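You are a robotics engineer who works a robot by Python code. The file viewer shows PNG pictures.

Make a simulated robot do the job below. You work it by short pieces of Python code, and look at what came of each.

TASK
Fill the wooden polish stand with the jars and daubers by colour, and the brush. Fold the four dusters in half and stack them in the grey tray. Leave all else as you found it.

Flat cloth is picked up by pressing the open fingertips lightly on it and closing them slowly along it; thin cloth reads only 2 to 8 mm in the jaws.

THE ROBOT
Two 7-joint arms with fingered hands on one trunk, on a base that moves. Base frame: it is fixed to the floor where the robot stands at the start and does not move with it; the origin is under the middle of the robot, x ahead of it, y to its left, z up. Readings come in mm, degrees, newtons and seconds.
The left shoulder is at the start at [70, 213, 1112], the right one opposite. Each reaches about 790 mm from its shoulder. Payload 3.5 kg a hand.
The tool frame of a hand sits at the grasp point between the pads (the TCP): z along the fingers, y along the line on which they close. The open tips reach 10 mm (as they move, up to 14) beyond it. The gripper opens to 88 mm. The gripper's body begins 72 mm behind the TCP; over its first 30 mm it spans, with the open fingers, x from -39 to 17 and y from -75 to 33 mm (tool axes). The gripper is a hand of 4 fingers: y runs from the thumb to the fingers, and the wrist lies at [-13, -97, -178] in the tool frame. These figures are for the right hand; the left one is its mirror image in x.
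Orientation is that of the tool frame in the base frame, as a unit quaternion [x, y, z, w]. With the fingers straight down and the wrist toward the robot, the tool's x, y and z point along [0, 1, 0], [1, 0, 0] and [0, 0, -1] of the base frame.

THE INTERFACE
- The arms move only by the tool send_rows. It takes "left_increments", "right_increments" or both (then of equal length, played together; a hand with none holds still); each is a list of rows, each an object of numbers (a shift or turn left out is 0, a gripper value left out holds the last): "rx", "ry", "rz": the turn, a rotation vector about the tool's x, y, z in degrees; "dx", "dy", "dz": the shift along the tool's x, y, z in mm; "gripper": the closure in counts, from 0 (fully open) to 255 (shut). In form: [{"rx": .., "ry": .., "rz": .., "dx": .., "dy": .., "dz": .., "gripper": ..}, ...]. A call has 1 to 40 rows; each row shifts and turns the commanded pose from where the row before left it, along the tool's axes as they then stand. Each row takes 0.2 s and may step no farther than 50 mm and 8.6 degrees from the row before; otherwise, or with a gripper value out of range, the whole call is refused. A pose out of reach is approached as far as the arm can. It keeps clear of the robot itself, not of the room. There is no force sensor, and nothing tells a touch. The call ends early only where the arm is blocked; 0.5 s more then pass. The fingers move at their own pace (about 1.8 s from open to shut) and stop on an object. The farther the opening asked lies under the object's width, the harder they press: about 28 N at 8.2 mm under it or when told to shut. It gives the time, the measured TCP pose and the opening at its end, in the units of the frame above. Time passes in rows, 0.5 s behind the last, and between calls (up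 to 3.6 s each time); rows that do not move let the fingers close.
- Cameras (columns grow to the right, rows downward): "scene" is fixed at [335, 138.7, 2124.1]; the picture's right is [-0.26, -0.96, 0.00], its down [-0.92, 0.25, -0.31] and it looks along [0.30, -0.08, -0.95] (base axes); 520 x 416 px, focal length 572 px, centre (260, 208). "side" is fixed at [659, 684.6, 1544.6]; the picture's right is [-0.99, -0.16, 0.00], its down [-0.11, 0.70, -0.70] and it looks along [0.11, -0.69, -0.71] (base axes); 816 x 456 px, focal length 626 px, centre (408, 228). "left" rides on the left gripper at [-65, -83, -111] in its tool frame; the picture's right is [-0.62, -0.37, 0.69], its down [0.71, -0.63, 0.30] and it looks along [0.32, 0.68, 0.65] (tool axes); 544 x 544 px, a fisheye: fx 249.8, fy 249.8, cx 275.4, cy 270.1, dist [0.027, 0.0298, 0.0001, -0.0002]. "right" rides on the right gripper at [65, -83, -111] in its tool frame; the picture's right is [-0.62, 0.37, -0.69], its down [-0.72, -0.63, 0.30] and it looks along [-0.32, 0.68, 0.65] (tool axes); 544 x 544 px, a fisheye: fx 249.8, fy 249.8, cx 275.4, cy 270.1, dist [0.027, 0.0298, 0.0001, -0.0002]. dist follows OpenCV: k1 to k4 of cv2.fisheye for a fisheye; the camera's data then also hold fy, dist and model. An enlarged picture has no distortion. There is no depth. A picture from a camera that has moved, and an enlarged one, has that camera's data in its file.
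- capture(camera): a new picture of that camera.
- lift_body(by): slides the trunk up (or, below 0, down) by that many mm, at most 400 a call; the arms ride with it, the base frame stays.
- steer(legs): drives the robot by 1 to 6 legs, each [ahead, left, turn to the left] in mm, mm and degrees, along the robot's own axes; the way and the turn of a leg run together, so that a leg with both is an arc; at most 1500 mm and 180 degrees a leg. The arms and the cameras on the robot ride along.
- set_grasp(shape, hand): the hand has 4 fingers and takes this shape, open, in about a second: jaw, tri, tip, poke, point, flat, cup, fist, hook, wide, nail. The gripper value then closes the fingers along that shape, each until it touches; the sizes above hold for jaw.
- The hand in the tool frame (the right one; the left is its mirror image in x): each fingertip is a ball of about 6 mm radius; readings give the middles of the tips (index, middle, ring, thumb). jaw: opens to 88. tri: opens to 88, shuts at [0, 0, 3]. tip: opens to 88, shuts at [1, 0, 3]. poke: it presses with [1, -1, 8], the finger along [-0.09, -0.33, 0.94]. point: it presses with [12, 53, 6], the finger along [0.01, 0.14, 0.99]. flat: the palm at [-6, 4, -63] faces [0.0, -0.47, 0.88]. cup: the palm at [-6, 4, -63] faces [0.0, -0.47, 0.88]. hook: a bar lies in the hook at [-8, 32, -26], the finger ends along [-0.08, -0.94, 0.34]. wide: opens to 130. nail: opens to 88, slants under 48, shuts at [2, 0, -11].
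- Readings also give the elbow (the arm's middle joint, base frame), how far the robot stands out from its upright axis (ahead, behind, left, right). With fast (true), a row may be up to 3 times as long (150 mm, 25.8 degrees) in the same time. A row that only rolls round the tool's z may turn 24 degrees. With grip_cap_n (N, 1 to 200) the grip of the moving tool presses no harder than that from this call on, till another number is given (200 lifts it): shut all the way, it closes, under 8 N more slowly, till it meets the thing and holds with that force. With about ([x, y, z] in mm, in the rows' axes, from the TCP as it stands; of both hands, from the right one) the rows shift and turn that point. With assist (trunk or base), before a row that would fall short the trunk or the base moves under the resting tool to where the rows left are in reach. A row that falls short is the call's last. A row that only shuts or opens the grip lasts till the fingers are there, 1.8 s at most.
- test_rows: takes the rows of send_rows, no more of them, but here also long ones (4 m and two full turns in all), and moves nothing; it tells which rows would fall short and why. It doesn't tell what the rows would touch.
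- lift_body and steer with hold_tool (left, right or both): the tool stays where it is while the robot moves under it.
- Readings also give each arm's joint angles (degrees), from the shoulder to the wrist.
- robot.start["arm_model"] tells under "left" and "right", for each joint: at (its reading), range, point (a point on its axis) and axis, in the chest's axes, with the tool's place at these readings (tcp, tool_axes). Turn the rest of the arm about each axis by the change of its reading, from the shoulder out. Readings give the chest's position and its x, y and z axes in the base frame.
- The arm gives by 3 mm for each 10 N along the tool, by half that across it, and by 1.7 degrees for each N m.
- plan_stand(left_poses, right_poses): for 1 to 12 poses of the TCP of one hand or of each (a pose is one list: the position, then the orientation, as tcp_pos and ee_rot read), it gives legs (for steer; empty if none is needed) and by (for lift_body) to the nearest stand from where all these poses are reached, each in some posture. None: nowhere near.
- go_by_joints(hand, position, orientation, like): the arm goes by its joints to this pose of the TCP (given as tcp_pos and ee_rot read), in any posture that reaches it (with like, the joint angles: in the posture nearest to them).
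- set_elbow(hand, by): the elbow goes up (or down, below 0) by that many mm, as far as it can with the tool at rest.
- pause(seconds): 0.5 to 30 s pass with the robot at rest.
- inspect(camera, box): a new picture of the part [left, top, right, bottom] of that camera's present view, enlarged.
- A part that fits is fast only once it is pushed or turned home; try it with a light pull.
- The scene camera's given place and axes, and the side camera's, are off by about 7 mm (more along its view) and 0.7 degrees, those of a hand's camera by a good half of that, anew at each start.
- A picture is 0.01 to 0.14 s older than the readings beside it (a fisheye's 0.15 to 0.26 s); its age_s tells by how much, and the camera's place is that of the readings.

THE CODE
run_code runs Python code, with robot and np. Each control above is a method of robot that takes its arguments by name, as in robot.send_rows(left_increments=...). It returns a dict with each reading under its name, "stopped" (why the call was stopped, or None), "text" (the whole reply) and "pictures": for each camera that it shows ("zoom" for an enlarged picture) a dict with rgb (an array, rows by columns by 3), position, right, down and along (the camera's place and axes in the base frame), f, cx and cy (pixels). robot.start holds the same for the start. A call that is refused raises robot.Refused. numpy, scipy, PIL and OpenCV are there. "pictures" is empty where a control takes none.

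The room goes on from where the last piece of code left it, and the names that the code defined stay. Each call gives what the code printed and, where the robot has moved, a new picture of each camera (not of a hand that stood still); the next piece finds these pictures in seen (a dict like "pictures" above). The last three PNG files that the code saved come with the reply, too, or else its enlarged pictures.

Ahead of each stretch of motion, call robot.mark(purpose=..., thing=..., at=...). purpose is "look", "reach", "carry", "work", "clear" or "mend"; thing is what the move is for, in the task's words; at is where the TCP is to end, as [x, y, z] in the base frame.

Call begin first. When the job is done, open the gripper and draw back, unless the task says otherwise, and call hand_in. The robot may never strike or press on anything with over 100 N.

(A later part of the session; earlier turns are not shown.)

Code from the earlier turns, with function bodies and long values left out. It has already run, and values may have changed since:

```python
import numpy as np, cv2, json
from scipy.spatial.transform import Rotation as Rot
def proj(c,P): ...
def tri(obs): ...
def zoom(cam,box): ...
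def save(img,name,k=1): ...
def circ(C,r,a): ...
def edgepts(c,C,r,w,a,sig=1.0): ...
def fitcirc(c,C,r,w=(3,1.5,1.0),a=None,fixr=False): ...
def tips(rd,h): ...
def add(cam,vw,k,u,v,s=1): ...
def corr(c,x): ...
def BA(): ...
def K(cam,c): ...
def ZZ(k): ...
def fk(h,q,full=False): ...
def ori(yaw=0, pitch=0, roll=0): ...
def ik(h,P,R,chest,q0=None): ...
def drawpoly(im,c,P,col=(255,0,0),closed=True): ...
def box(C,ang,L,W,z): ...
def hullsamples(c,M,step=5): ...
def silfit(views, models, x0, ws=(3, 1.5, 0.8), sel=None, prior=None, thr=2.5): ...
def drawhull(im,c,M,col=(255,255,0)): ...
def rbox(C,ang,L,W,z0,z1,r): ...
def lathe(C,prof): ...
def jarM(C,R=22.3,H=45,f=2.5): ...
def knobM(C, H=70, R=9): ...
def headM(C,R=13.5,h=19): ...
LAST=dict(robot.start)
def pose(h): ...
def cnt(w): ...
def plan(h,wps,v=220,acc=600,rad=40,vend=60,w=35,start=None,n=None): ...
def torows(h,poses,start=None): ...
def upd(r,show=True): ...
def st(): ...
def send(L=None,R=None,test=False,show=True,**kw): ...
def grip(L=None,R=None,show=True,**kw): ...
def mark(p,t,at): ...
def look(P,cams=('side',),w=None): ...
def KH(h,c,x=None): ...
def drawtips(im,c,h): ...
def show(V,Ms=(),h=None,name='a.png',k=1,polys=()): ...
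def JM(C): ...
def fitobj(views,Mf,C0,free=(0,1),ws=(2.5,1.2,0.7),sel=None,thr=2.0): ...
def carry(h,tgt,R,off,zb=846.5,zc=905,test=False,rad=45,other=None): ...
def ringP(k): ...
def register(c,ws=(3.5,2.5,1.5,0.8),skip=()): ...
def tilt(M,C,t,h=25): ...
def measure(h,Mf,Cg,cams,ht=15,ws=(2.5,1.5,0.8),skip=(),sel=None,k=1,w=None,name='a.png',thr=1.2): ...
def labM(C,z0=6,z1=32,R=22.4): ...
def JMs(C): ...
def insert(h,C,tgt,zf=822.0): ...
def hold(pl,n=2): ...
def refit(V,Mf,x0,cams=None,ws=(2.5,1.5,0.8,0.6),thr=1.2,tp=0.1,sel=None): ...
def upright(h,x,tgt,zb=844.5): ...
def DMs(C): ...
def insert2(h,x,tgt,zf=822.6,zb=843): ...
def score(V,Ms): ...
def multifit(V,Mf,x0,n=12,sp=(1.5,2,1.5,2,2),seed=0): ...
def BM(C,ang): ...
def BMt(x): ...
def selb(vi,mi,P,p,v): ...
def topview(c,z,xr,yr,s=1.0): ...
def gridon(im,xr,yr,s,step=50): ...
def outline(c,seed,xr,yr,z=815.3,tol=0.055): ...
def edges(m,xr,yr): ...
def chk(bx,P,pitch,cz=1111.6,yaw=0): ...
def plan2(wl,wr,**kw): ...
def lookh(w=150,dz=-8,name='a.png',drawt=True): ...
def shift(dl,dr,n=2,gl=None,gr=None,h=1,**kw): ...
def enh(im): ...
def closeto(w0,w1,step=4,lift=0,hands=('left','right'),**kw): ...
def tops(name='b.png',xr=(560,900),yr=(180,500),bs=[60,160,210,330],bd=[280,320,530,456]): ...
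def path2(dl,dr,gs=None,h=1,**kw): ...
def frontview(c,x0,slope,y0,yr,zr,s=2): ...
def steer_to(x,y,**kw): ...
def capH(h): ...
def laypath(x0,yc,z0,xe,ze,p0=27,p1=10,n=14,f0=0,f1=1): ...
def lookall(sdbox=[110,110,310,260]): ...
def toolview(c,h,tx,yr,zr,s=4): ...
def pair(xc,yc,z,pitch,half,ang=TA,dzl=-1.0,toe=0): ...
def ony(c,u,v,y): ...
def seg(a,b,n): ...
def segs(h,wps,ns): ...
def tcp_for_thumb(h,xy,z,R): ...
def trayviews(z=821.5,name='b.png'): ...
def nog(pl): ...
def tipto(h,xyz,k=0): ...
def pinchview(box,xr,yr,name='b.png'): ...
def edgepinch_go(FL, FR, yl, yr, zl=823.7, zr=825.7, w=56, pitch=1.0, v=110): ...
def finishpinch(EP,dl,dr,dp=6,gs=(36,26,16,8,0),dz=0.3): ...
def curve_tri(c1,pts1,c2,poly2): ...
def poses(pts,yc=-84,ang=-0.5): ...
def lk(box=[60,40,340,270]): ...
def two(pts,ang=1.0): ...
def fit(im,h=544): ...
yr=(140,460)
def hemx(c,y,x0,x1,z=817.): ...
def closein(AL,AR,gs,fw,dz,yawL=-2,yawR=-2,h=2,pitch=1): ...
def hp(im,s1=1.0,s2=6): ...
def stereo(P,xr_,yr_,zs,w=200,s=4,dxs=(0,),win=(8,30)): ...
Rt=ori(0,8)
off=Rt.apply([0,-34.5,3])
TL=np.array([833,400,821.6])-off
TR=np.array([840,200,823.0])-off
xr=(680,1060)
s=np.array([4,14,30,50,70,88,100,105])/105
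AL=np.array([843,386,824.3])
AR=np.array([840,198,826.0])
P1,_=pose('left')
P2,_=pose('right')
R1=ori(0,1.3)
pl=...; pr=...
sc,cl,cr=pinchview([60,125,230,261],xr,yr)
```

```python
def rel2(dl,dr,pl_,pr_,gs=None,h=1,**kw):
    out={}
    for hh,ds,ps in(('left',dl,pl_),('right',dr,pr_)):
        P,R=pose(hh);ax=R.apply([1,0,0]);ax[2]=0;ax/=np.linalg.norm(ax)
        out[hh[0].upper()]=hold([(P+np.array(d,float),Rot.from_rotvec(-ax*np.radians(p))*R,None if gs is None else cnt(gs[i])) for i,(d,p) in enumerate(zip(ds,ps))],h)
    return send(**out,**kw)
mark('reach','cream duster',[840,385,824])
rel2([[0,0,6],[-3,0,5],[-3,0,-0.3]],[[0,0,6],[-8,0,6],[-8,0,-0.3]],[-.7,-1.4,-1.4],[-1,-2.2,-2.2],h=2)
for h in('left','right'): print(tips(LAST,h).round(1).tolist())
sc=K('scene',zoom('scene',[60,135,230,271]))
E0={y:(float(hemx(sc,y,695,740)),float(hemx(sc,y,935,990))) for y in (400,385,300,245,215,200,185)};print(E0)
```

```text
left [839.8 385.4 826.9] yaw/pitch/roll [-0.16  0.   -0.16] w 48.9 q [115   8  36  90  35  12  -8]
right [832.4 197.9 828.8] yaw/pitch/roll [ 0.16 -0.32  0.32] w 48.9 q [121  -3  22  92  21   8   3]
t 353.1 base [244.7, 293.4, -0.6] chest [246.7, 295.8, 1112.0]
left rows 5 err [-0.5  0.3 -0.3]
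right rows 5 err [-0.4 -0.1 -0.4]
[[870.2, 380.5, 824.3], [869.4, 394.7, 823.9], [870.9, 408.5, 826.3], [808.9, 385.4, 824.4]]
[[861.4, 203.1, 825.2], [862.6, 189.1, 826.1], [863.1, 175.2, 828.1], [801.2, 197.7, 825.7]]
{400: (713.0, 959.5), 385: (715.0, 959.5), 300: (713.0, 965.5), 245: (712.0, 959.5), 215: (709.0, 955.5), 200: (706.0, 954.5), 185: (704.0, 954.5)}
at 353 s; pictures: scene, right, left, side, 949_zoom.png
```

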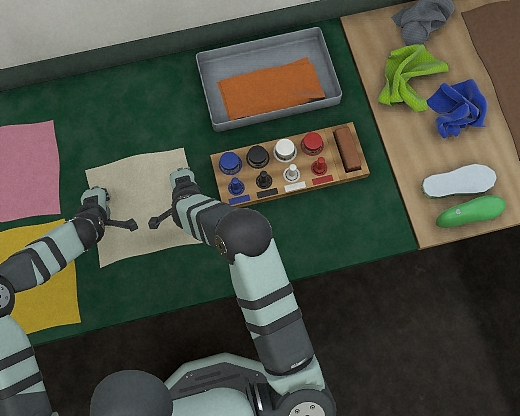

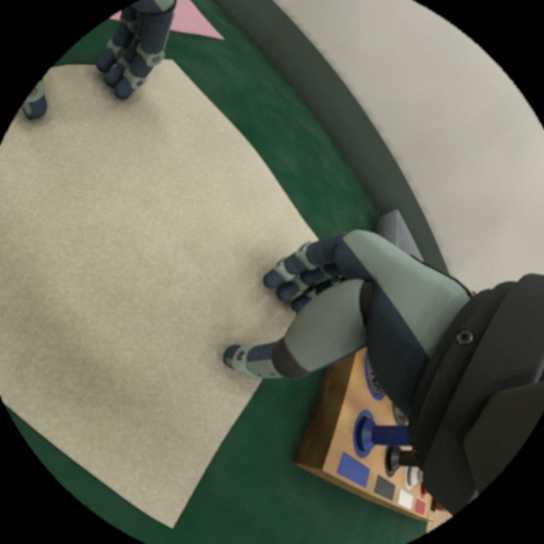

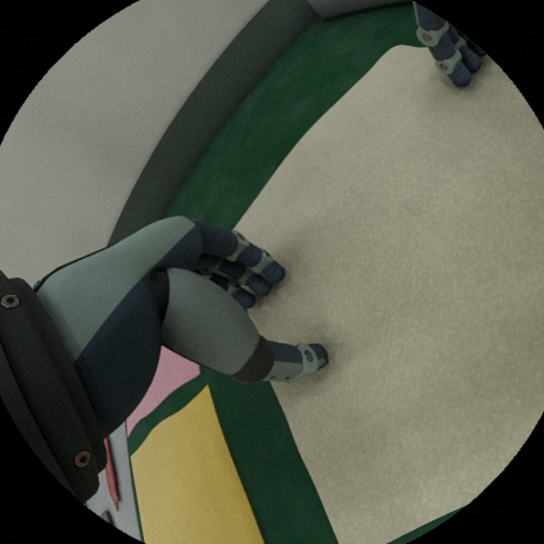

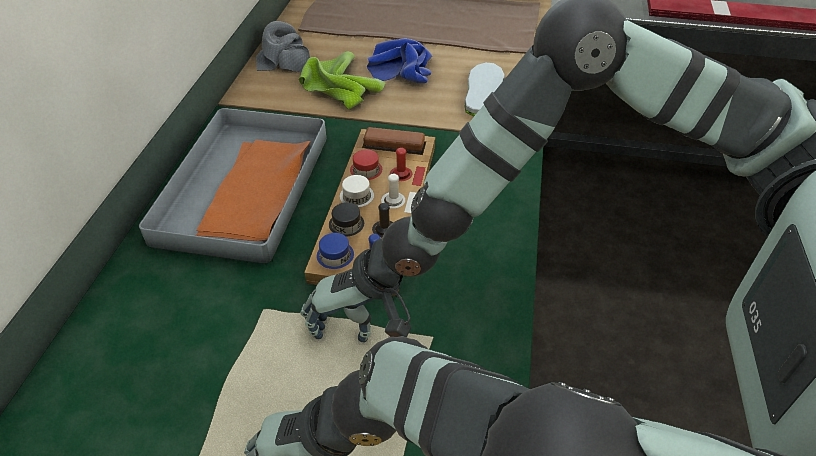

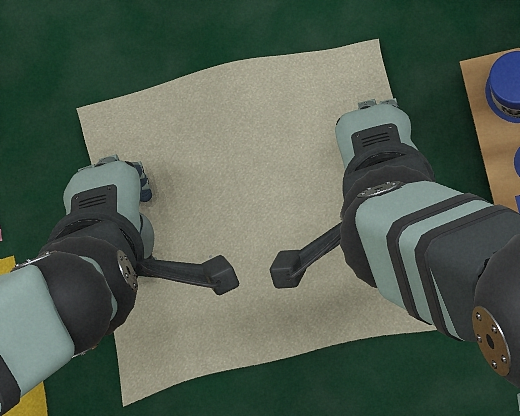

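```python
gs=[44.5,41,37.5,34,30.5];f=np.array([2,4,6,8,10.])
rel2([[x,0,0] for x in f],[[x,0,0] for x in f],f*0.12,f*0.12,gs=gs,h=2,grip_cap_n=20)
for h in('left','right'): print(tips(LAST,h).round(1).tolist())
sc,cl,cr=pinchview([60,135,230,271],xr,yr)
print({y:(float(hemx(sc,y,695,760))-E0[y][0],float(hemx(sc,y,915,990))-E0[y][1]) for y in E0})
V=lookh(w=150,dz=-6,name='c.png',drawt=False)
```

```text
left [851.4 385.5 826.7] yaw/pitch/roll [ 0.16  1.3  -0.16] w 31.7 q [114   8  36  88  34  13  -8]
right [843.8 197.9 828.6] yaw/pitch/roll [-0.    0.65  0.16] w 29.9 q [120  -3  21  90  21   8   2]
t 355.0 base [244.7, 293.4, -0.6] chest [248.0, 296.0, 1112.1]
left rows 7 err [ 1.6  0.1 -0.2]
right rows 7 err [ 1.4  0.  -0.2]
[[872.7, 380.6, 824.6], [872.9, 394.4, 823.5], [873.1, 409.0, 826.2], [830.2, 385.2, 823.8]]
[[867.4, 202.4, 824.9], [865.6, 189.2, 826.3], [865.4, 174.4, 828.6], [825.2, 197.5, 826.6]]
{400: (31.5, -0.5), 385: (30.0, -0.5), 300: (24.5, -1.5), 245: (25.5, -1.5), 215: (25.0, -2.0), 200: (18.5, -2.5), 185: (8.5, -2.5)}
at 355 s; pictures: scene, right, left, side, b.png, c.png
```

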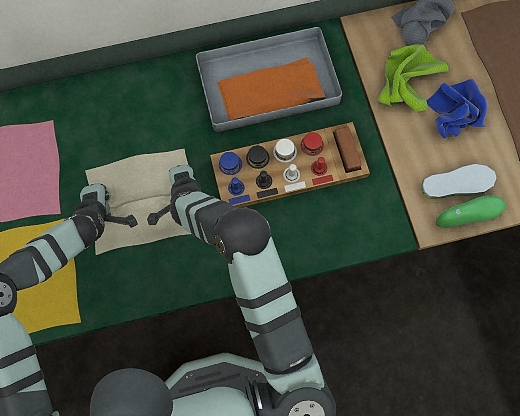

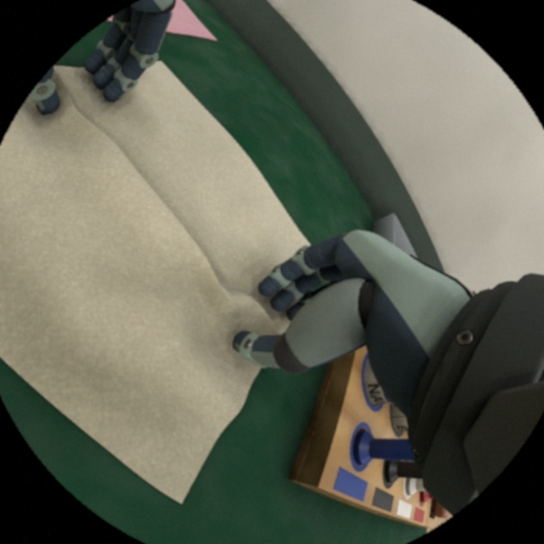

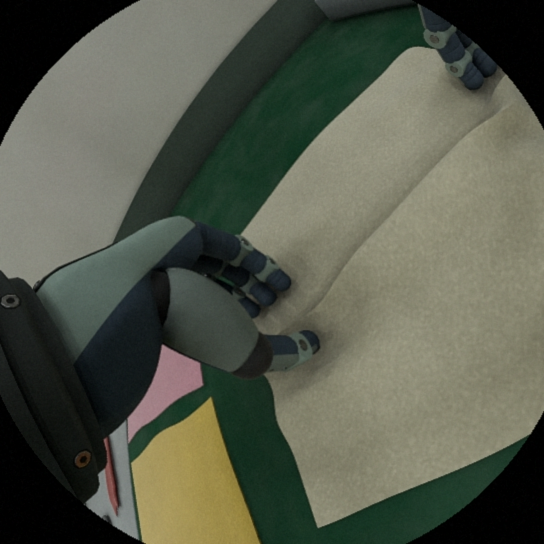

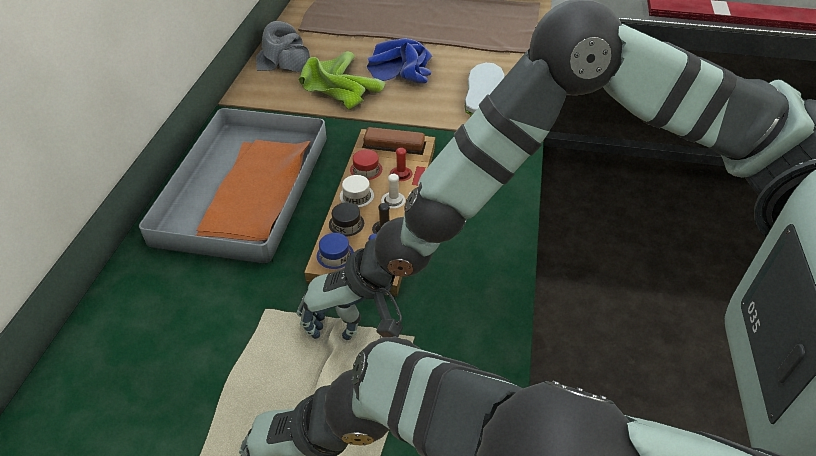

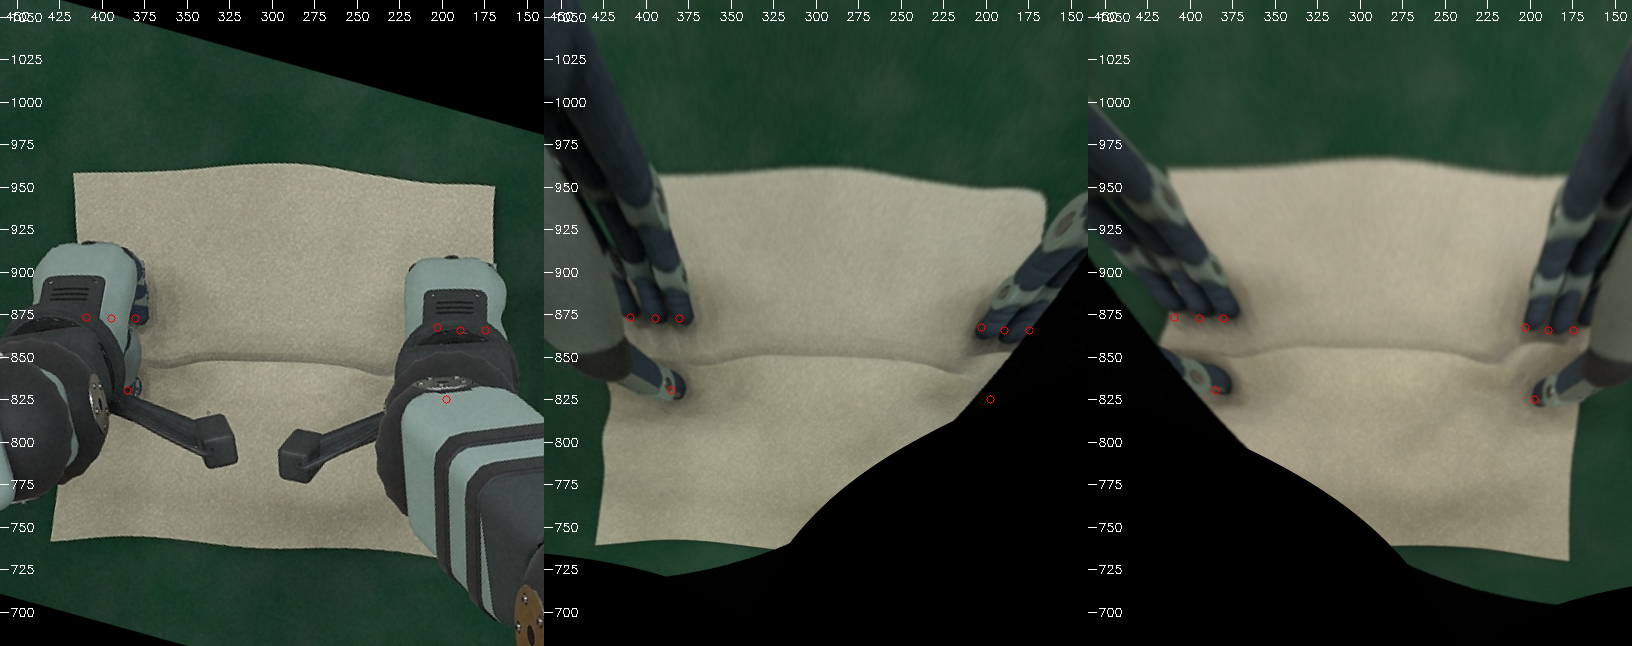

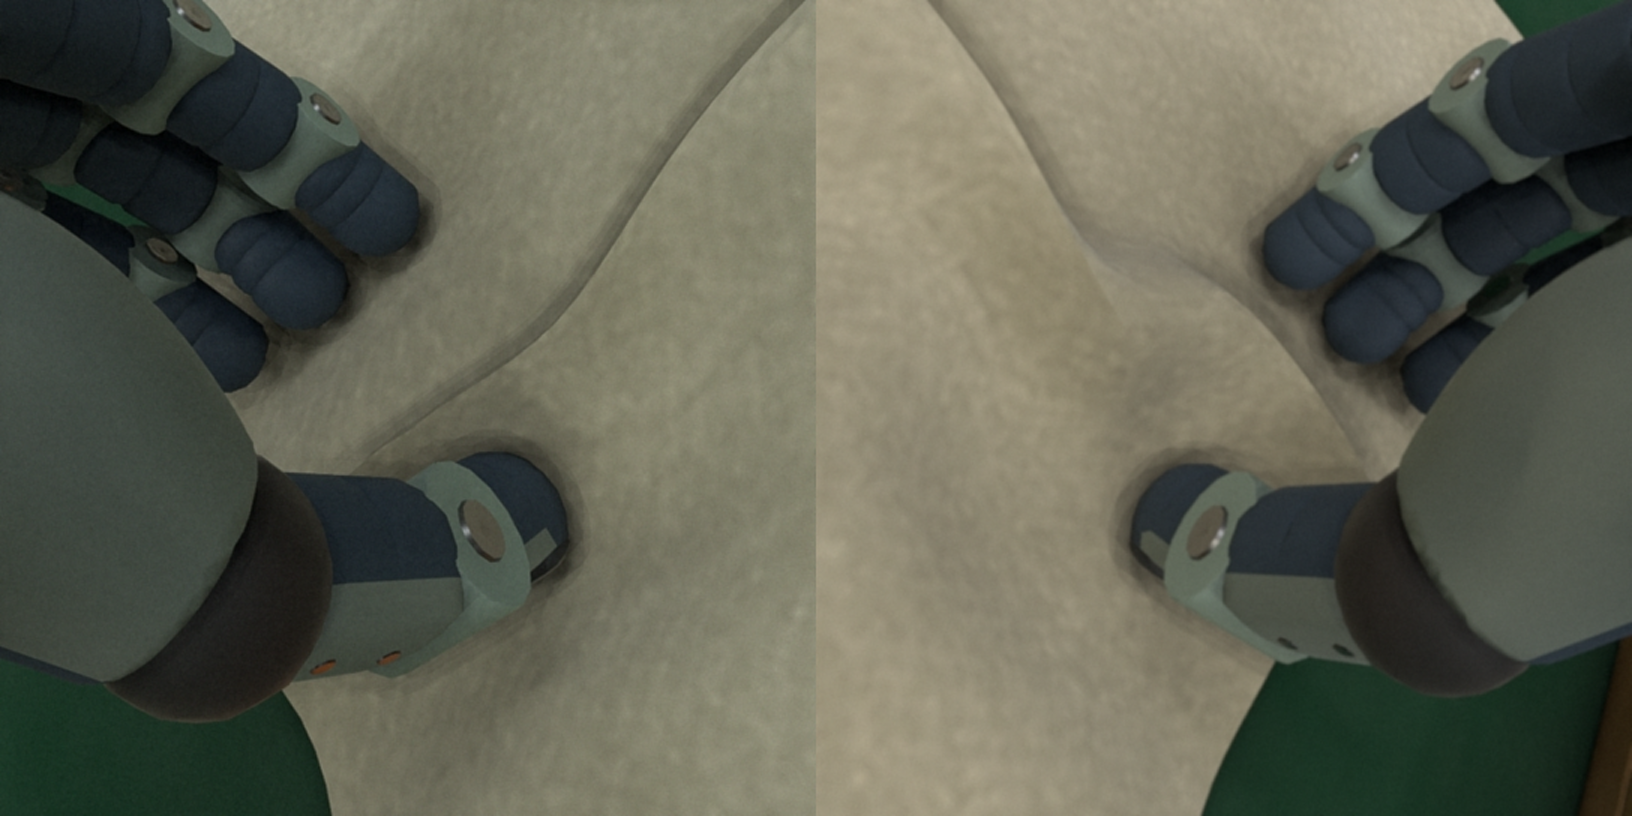

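```python
gs=[27,23.5,20];f=np.array([-2.5,-5,-7.5])
rel2([[x,0,-0.2] for x in f],[[x,0,-0.2] for x in f],[-1,-1.2,-1.2],[-0.8,-1,-1],gs=gs,h=2,grip_cap_n=20)
for h in('left','right'): print(tips(LAST,h).round(1).tolist())
sc,cl,cr=pinchview([60,135,230,271],xr,yr)
print({y:(float(hemx(sc,y,695,770))-E0[y][0],float(hemx(sc,y,915,990))-E0[y][1]) for y in E0})
V=lookh(w=150,dz=-6,name='c.png',drawt=False)
```

```text
left [843.9 385.3 826.2] yaw/pitch/roll [0.16 0.24 0.08] w 16.4 q [114   8  36  89  35  12  -8]
right [836.4 197.7 827.9] yaw/pitch/roll [-0.   -0.08 -0.08] w 14.8 q [121  -3  22  91  22   8   3]
t 356.9 base [244.7, 293.4, -0.6] chest [247.8, 295.6, 1112.1]
left rows 5 err [ 0.  -0.2 -0.3]
right rows 5 err [ 0.1 -0.2 -0.5]
[[853.3, 381.6, 824.6], [861.8, 395.4, 822.9], [854.7, 408.9, 826.4], [841.0, 384.9, 827.3]]
[[846.0, 202.6, 826.2], [850.0, 189.2, 825.9], [845.4, 174.5, 828.4], [828.1, 197.7, 826.8]]
{400: (31.0, -10.5), 385: (30.0, -10.5), 300: (24.5, -11.0), 245: (25.5, -12.0), 215: (26.0, -13.0), 200: (15.0, -13.5), 185: (5.0, -14.0)}
at 357 s; pictures: scene, right, left, side, b.png, c.png
```

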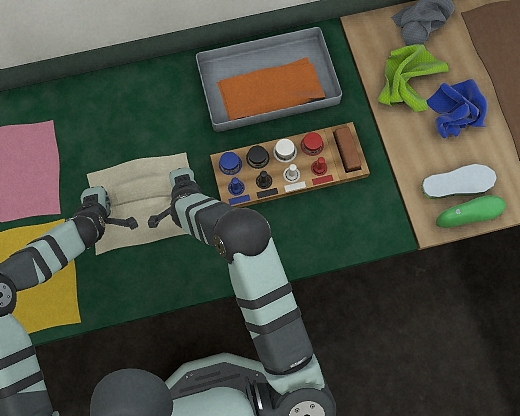

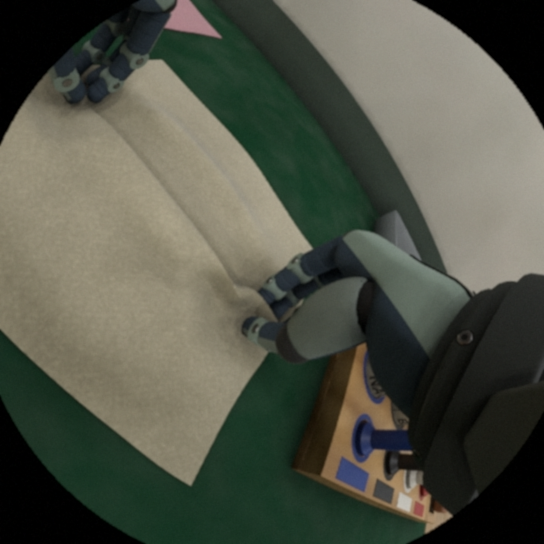

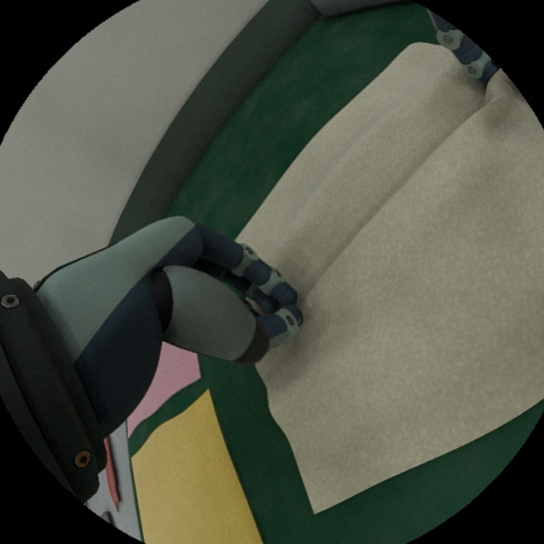

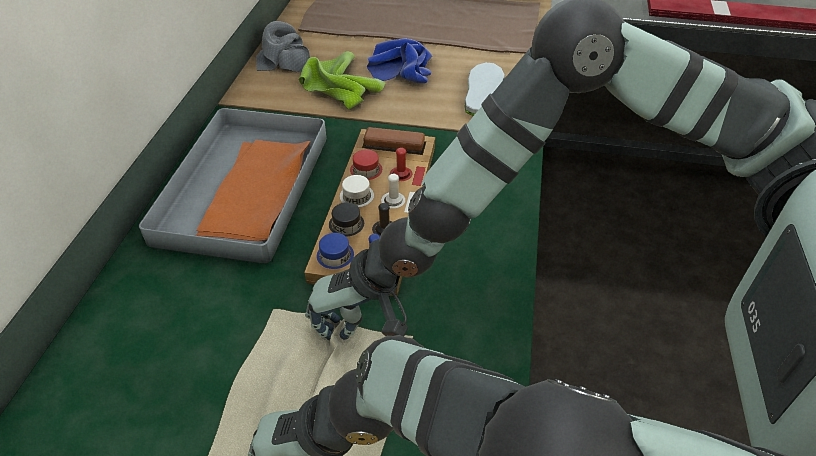

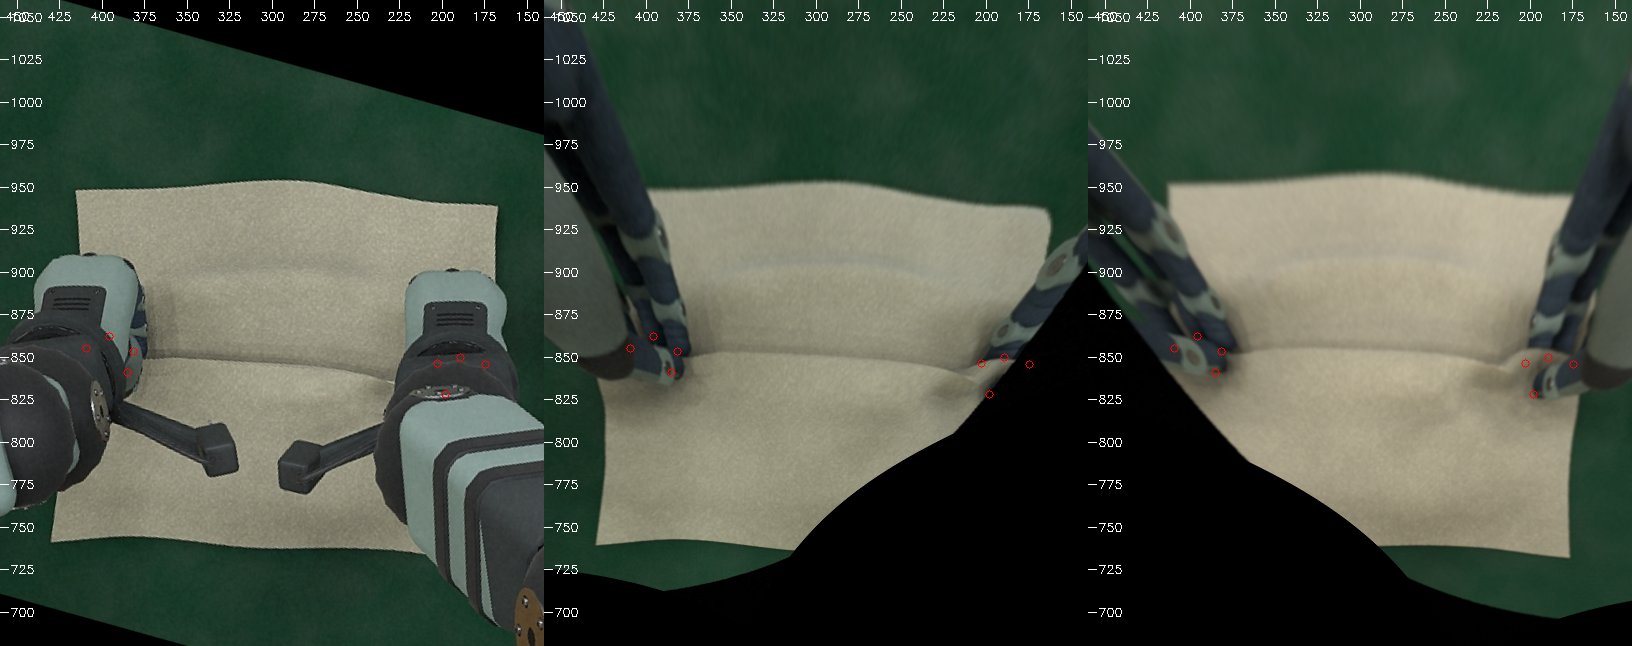

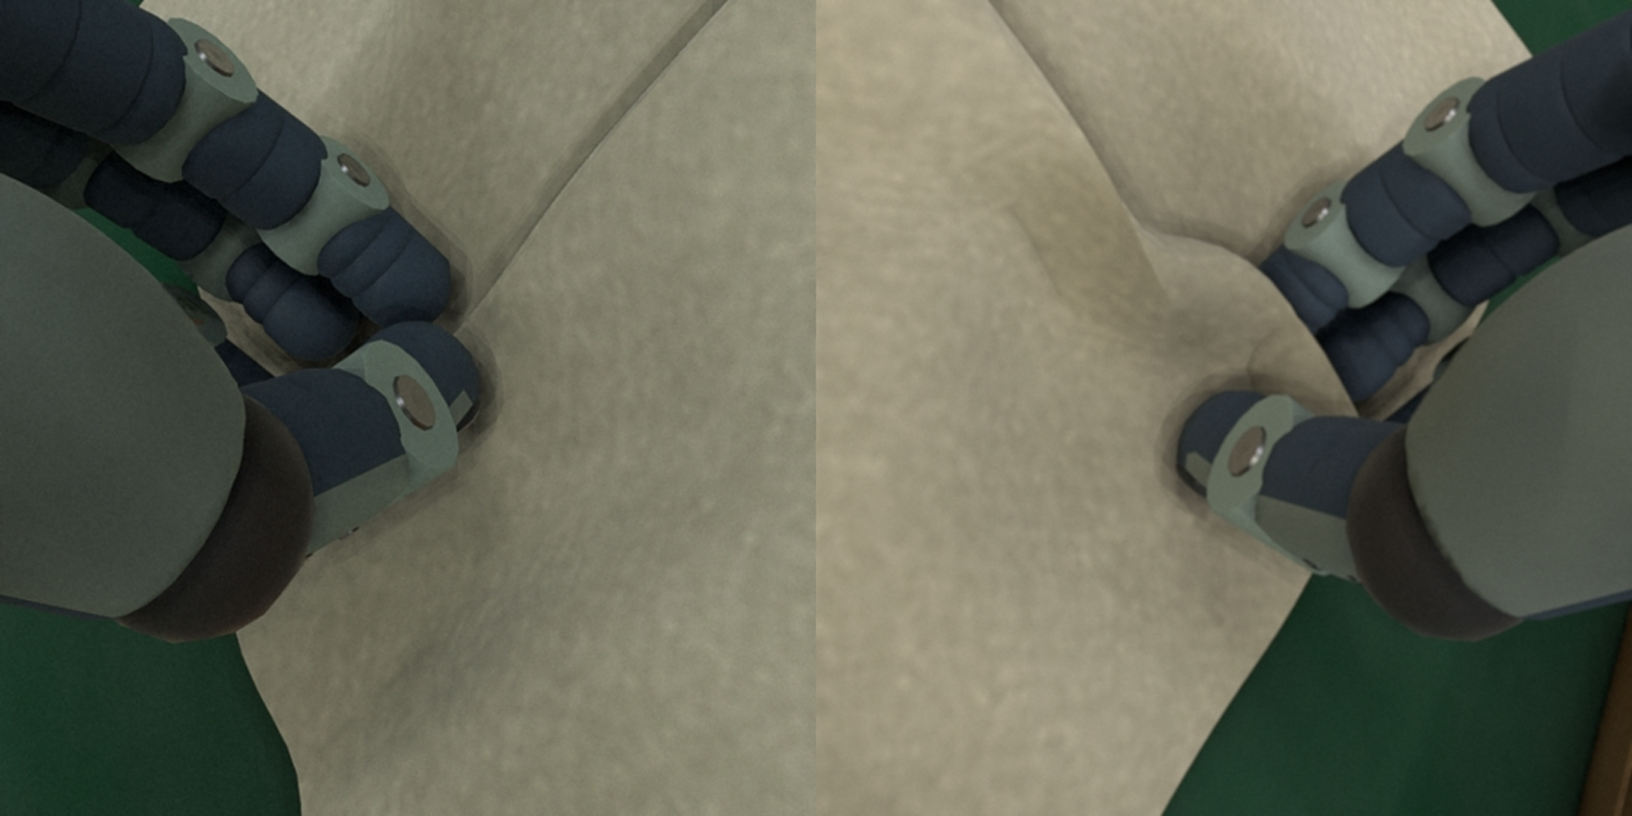

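```python
def profile(P,xr_,yc,w=170,zs=np.arange(803,842,0.5),dxs=list(range(8,33,2)),hw=10,step=8):
    C,A,B=stereo(P,xr_,(yc-20,yc+20),zs,w=w,dxs=dxs,win=(4,hw*4))
    M=C[:,:,:,70:90].mean(3);best=M.max(1);bdx=M.argmax(1)
    print(yc,' | '.join('%.0f:%.1f(%.2f,%.1f)'%(xr_[1]-i/4,zs[best[:,i].argmax()],best[:,i].max(),dxs[bdx[best[:,i].argmax(),i]]/4) for i in range(4,M.shape[2],step)))
    return A,B
A,B=profile([850,295,820],(800,915),295,w=200)
A1=look(np.array([845,225,822]),('left',),w={'left':150})['left'];A2=look(np.array([845,360,822]),('right',),w={'right':150})['right']
save(np.hstack([A1['rgb'],A2['rgb']]),'c.png',1.5)
a=K('side',zoom('side',[250,290,400,400]));save(a,'a.png',1.5)
```

```text
295 914:841.5(0.48,2.0) | 912:841.5(0.55,3.5) | 910:841.5(0.51,4.0) | 908:814.0(0.57,4.5) | 906:815.5(0.67,4.5) | 904:817.0(0.77,4.5) | 902:818.5(0.85,4.5) | 900:820.0(0.87,4.5) | 898:822.0(0.81,4.5) | 896:819.5(0.83,4.5) | 894:819.5(0.78,4.5) | 892:818.5(0.89,4.5) | 890:818.0(0.89,4.5) | 888:815.5(0.89,4.5) | 886:815.0(0.90,4.5) | 884:814.0(0.92,4.5) | 882:813.0(0.85,4.5) | 880:813.0(0.86,4.5) | 878:812.0(0.80,4.5) | 876:812.0(0.87,4.5) | 874:811.5(0.90,4.5) | 872:812.0(0.88,4.5) | 870:811.5(0.91,4.5) | 868:811.5(0.89,4.5) | 866:811.5(0.88,4.5) | 864:803.0(0.86,3.5) | 862:803.0(0.94,6.0) | 860:805.5(0.94,5.5) | 858:809.5(0.94,4.5) | 856:811.0(0.98,5.0) | 854:812.5(0.98,5.0) | 852:815.5(0.95,5.0) | 850:818.5(0.95,5.0) | 848:821.0(0.96,5.0) | 846:823.5(0.96,4.5) | 844:826.0(0.97,4.5) | 842:828.5(0.96,4.5) | 840:826.5(0.98,4.5) | 838:833.5(0.98,4.0) | 836:835.5(0.97,4.0) | 834:839.0(0.95,4.5) | 832:841.5(0.96,3.5) | 830:840.0(0.88,4.0) | 828:841.5(0.89,4.0) | 826:822.5(0.88,4.5) | 824:821.5(0.87,4.5) | 822:819.5(0.86,4.5) | 820:817.5(0.92,4.5) | 818:816.0(0.94,4.5) |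 816:814.5(0.85,4.5) | 814:813.5(0.93,4.5) | 812:813.0(0.90,4.5) | 810:812.5(0.92,4.5) | 808:812.0(0.94,4.5) | 806:812.0(0.94,4.5) | 804:812.0(0.92,4.5) | 802:812.0(0.90,4.5)
at 357 s; pictures: c.png, a.png
```

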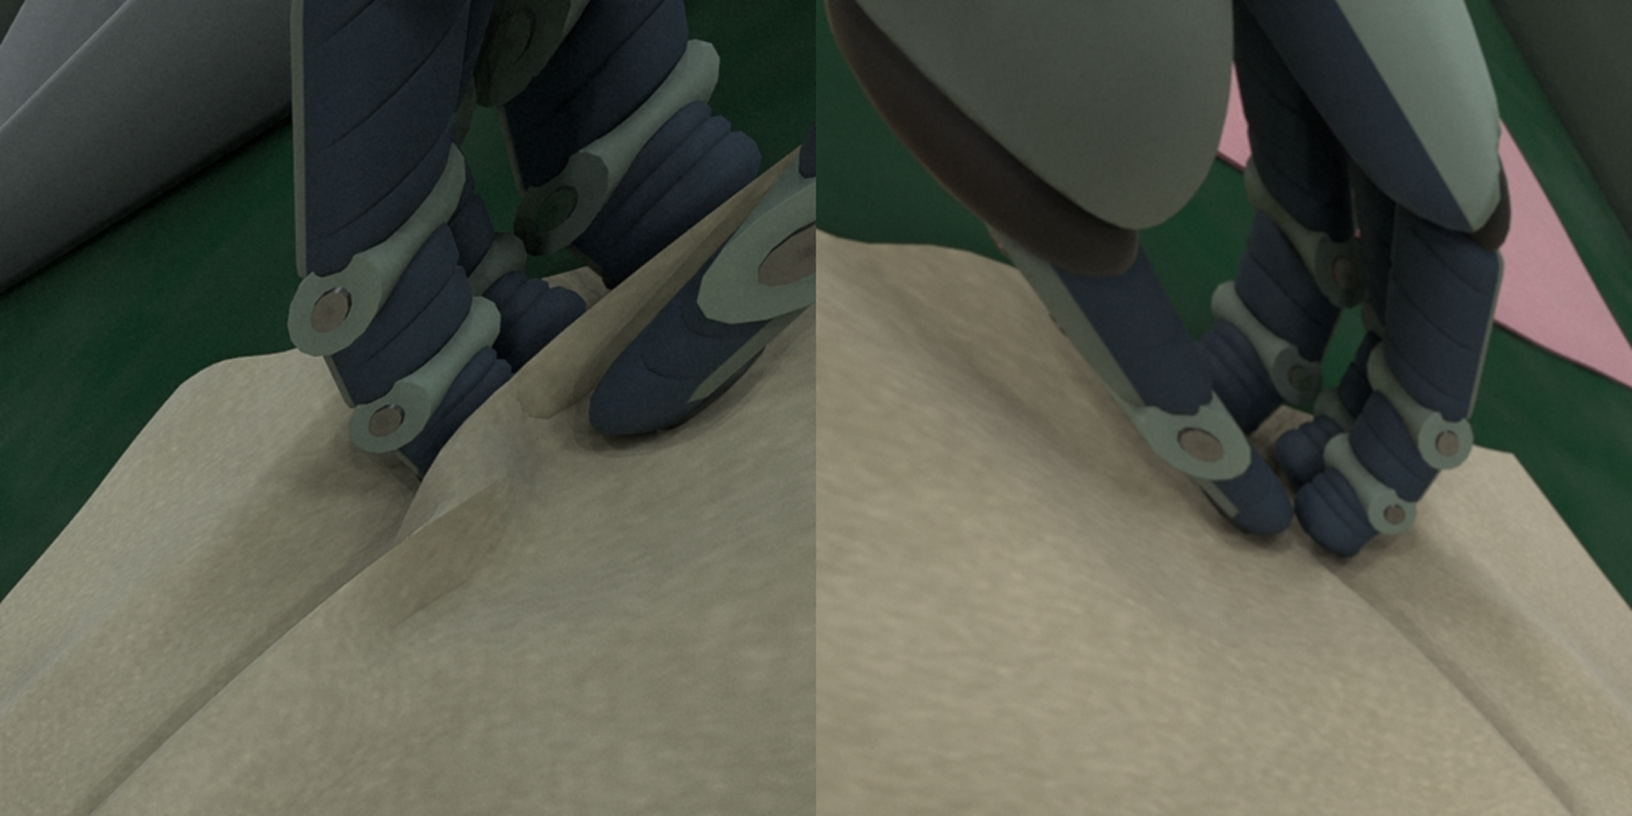

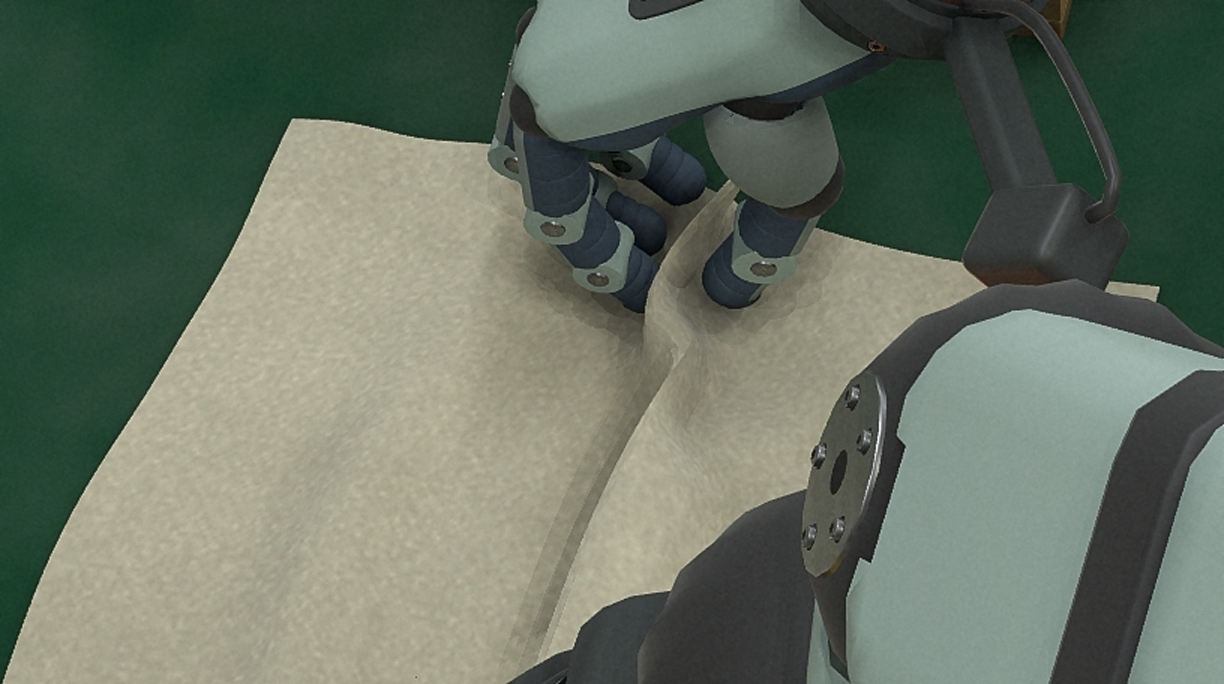

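```python
mark('mend','cream duster',[800,385,831])
P1,R1=pose('left');P2,R2=pose('right')
Rt=ori(0,13);off=Rt.apply([0,-30.5,2.8])
T0=np.array([806,385,825.0])-off       # left command is 2.8 mm under its reading, so this presses about 2.5 mm
L=segs('left',[(P1+[0,0,10],None,24),(P1+[-4,0,20],ori(0,6),40),(T0+[0,0,10],Rt,48),(T0,Rt,48),(T0,Rt,48),(T0+[-34,0,0],Rt,48)],[1,1,2,2,1,4])
Rr=segs('right',[(P2+[0.5,0,0.2],ori(0,2),10),(P2+[1,0,0.4],ori(0,4),5),(P2+[1,0,0.6],ori(0,5),0)],[1,1,1])
send(hold(L,1),hold(Rr,len(L)+1-len(Rr)),grip_cap_n=20)
for h in('left','right'): print(tips(LAST,h).round(1).tolist())
sc,cl,cr=pinchview([60,135,230,271],xr,yr)
print({y:(float(hemx(sc,y,695,770)),float(hemx(sc,y,915,990))) for y in E0})
```

```text
left [800.8 385.4 834.1] yaw/pitch/roll [ 0.09 12.75 -0.09] w 47.1 q [117   9  37 108  40  38   4]
right [835.6 199.1 827.5] yaw/pitch/roll [0.08 4.3  0.08] w 6.0 q [121  -3  22  95  22  15   5]
t 360.1 base [244.7, 293.4, -0.6] chest [247.6, 296.2, 1111.9]
left rows 12 err [-0.29  0.4  -0.49]
right rows 12 err [-1.8  1.4 -1. ]
[[830.8, 381.3, 836.7], [830.5, 395.0, 838.1], [830.4, 408.1, 841.1], [773.3, 386.2, 824.9]]
[[842.7, 201.3, 824.9], [844.7, 189.2, 826.4], [839.8, 176.4, 826.8], [831.4, 198.7, 827.1]]
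{400: (768.0, 949.0), 385: (721.0, 949.0), 300: (730.0, 954.0), 245: (735.0, 947.0), 215: (724.0, 941.5), 200: (708.0, 939.5), 185: (768.5, 939.0)}
at 360 s; pictures: scene, right, left, side, b.png
```

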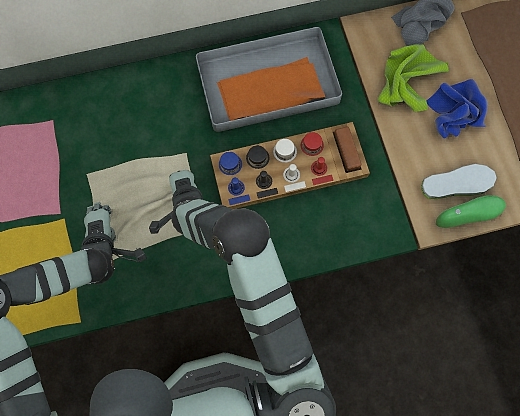

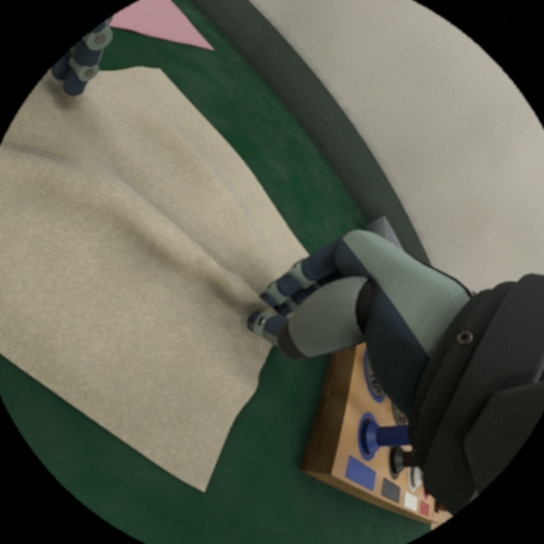

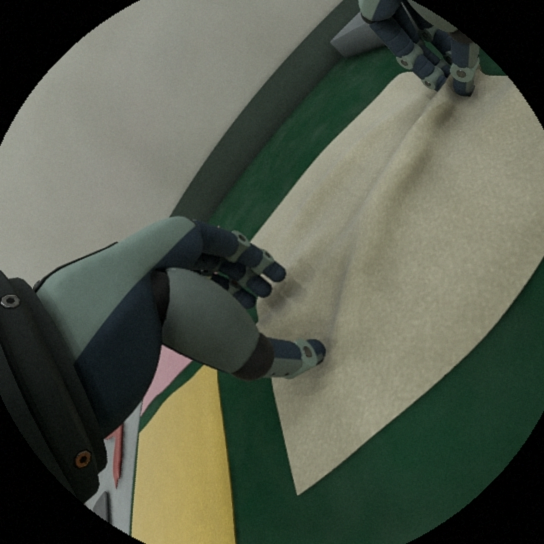

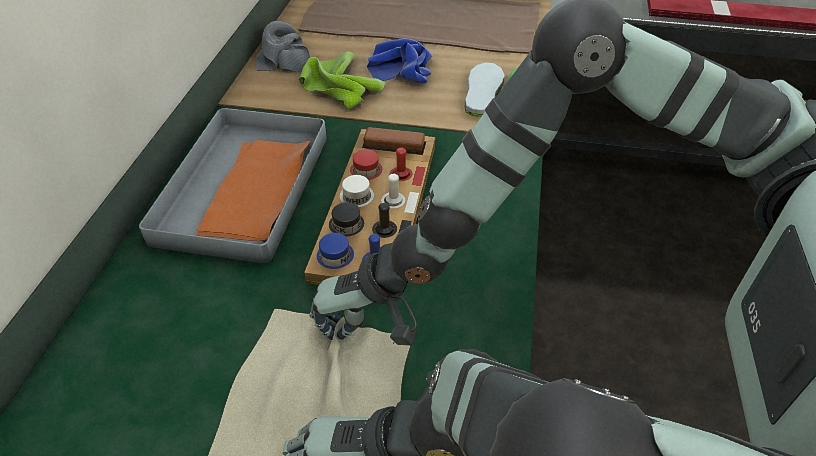

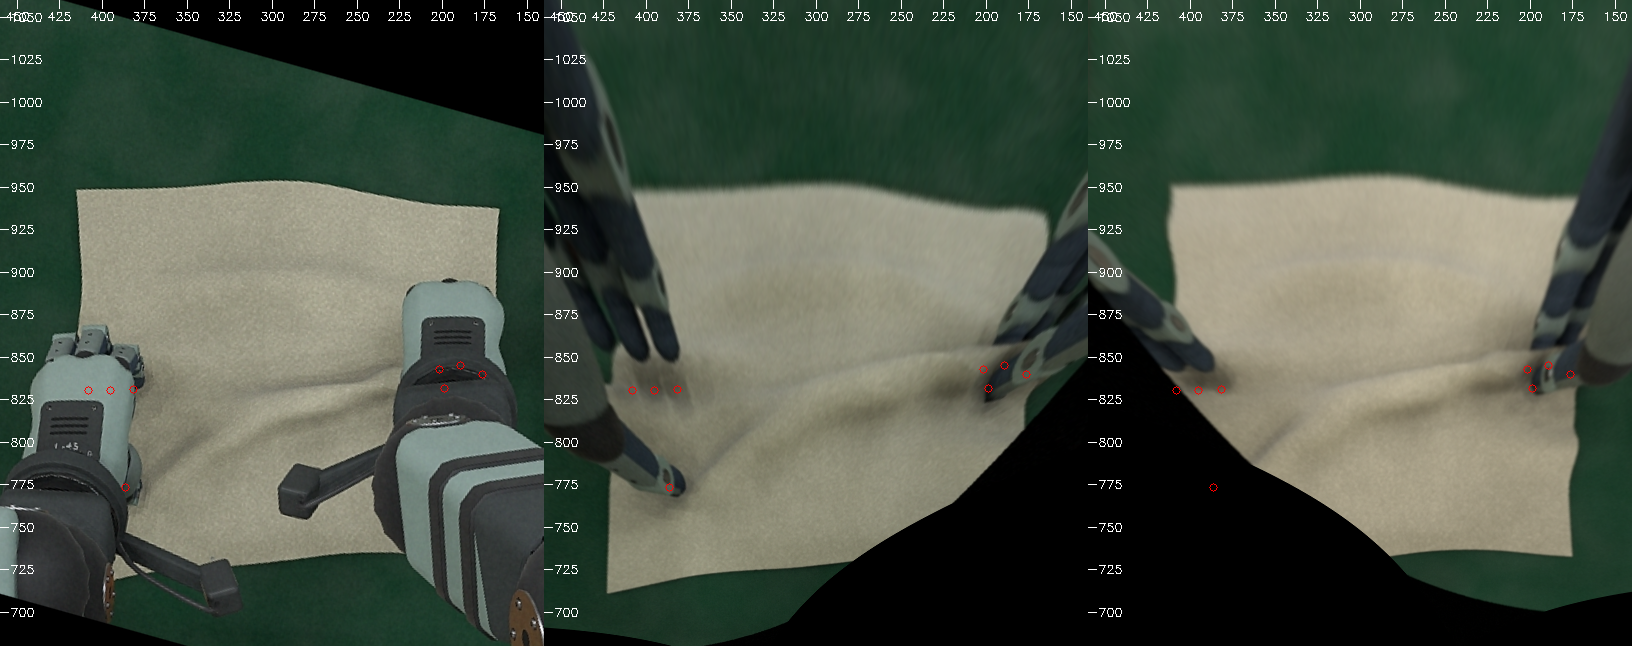

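```python
A1=look(np.array([830,385,820]),('left',),w={'left':150})['left'];A2=look(np.array([830,370,820]),('right',),w={'right':130})['right']
def ticks(c,y,xs,z=817):
    im=c['rgb'].copy()
    for x in xs:
        p=proj(c,np.array([[x,y,z]]))[0];cv2.circle(im,(int(p[0]),int(p[1])),2,(255,0,0),-1);cv2.putText(im,str(x),(int(p[0])+4,int(p[1])),0,0.35,(255,0,0),1)
    return im
save(np.hstack([ticks(A1,370,range(780,890,20)),ticks(A2,370,range(780,890,20))]),'c.png',1.5)
s2=K('scene',zoom('scene',[85,160,185,240]));save(ticks(s2,360,range(780,900,20)),'a.png',2)
```

```text
at 360 s; pictures: c.png, a.png
```

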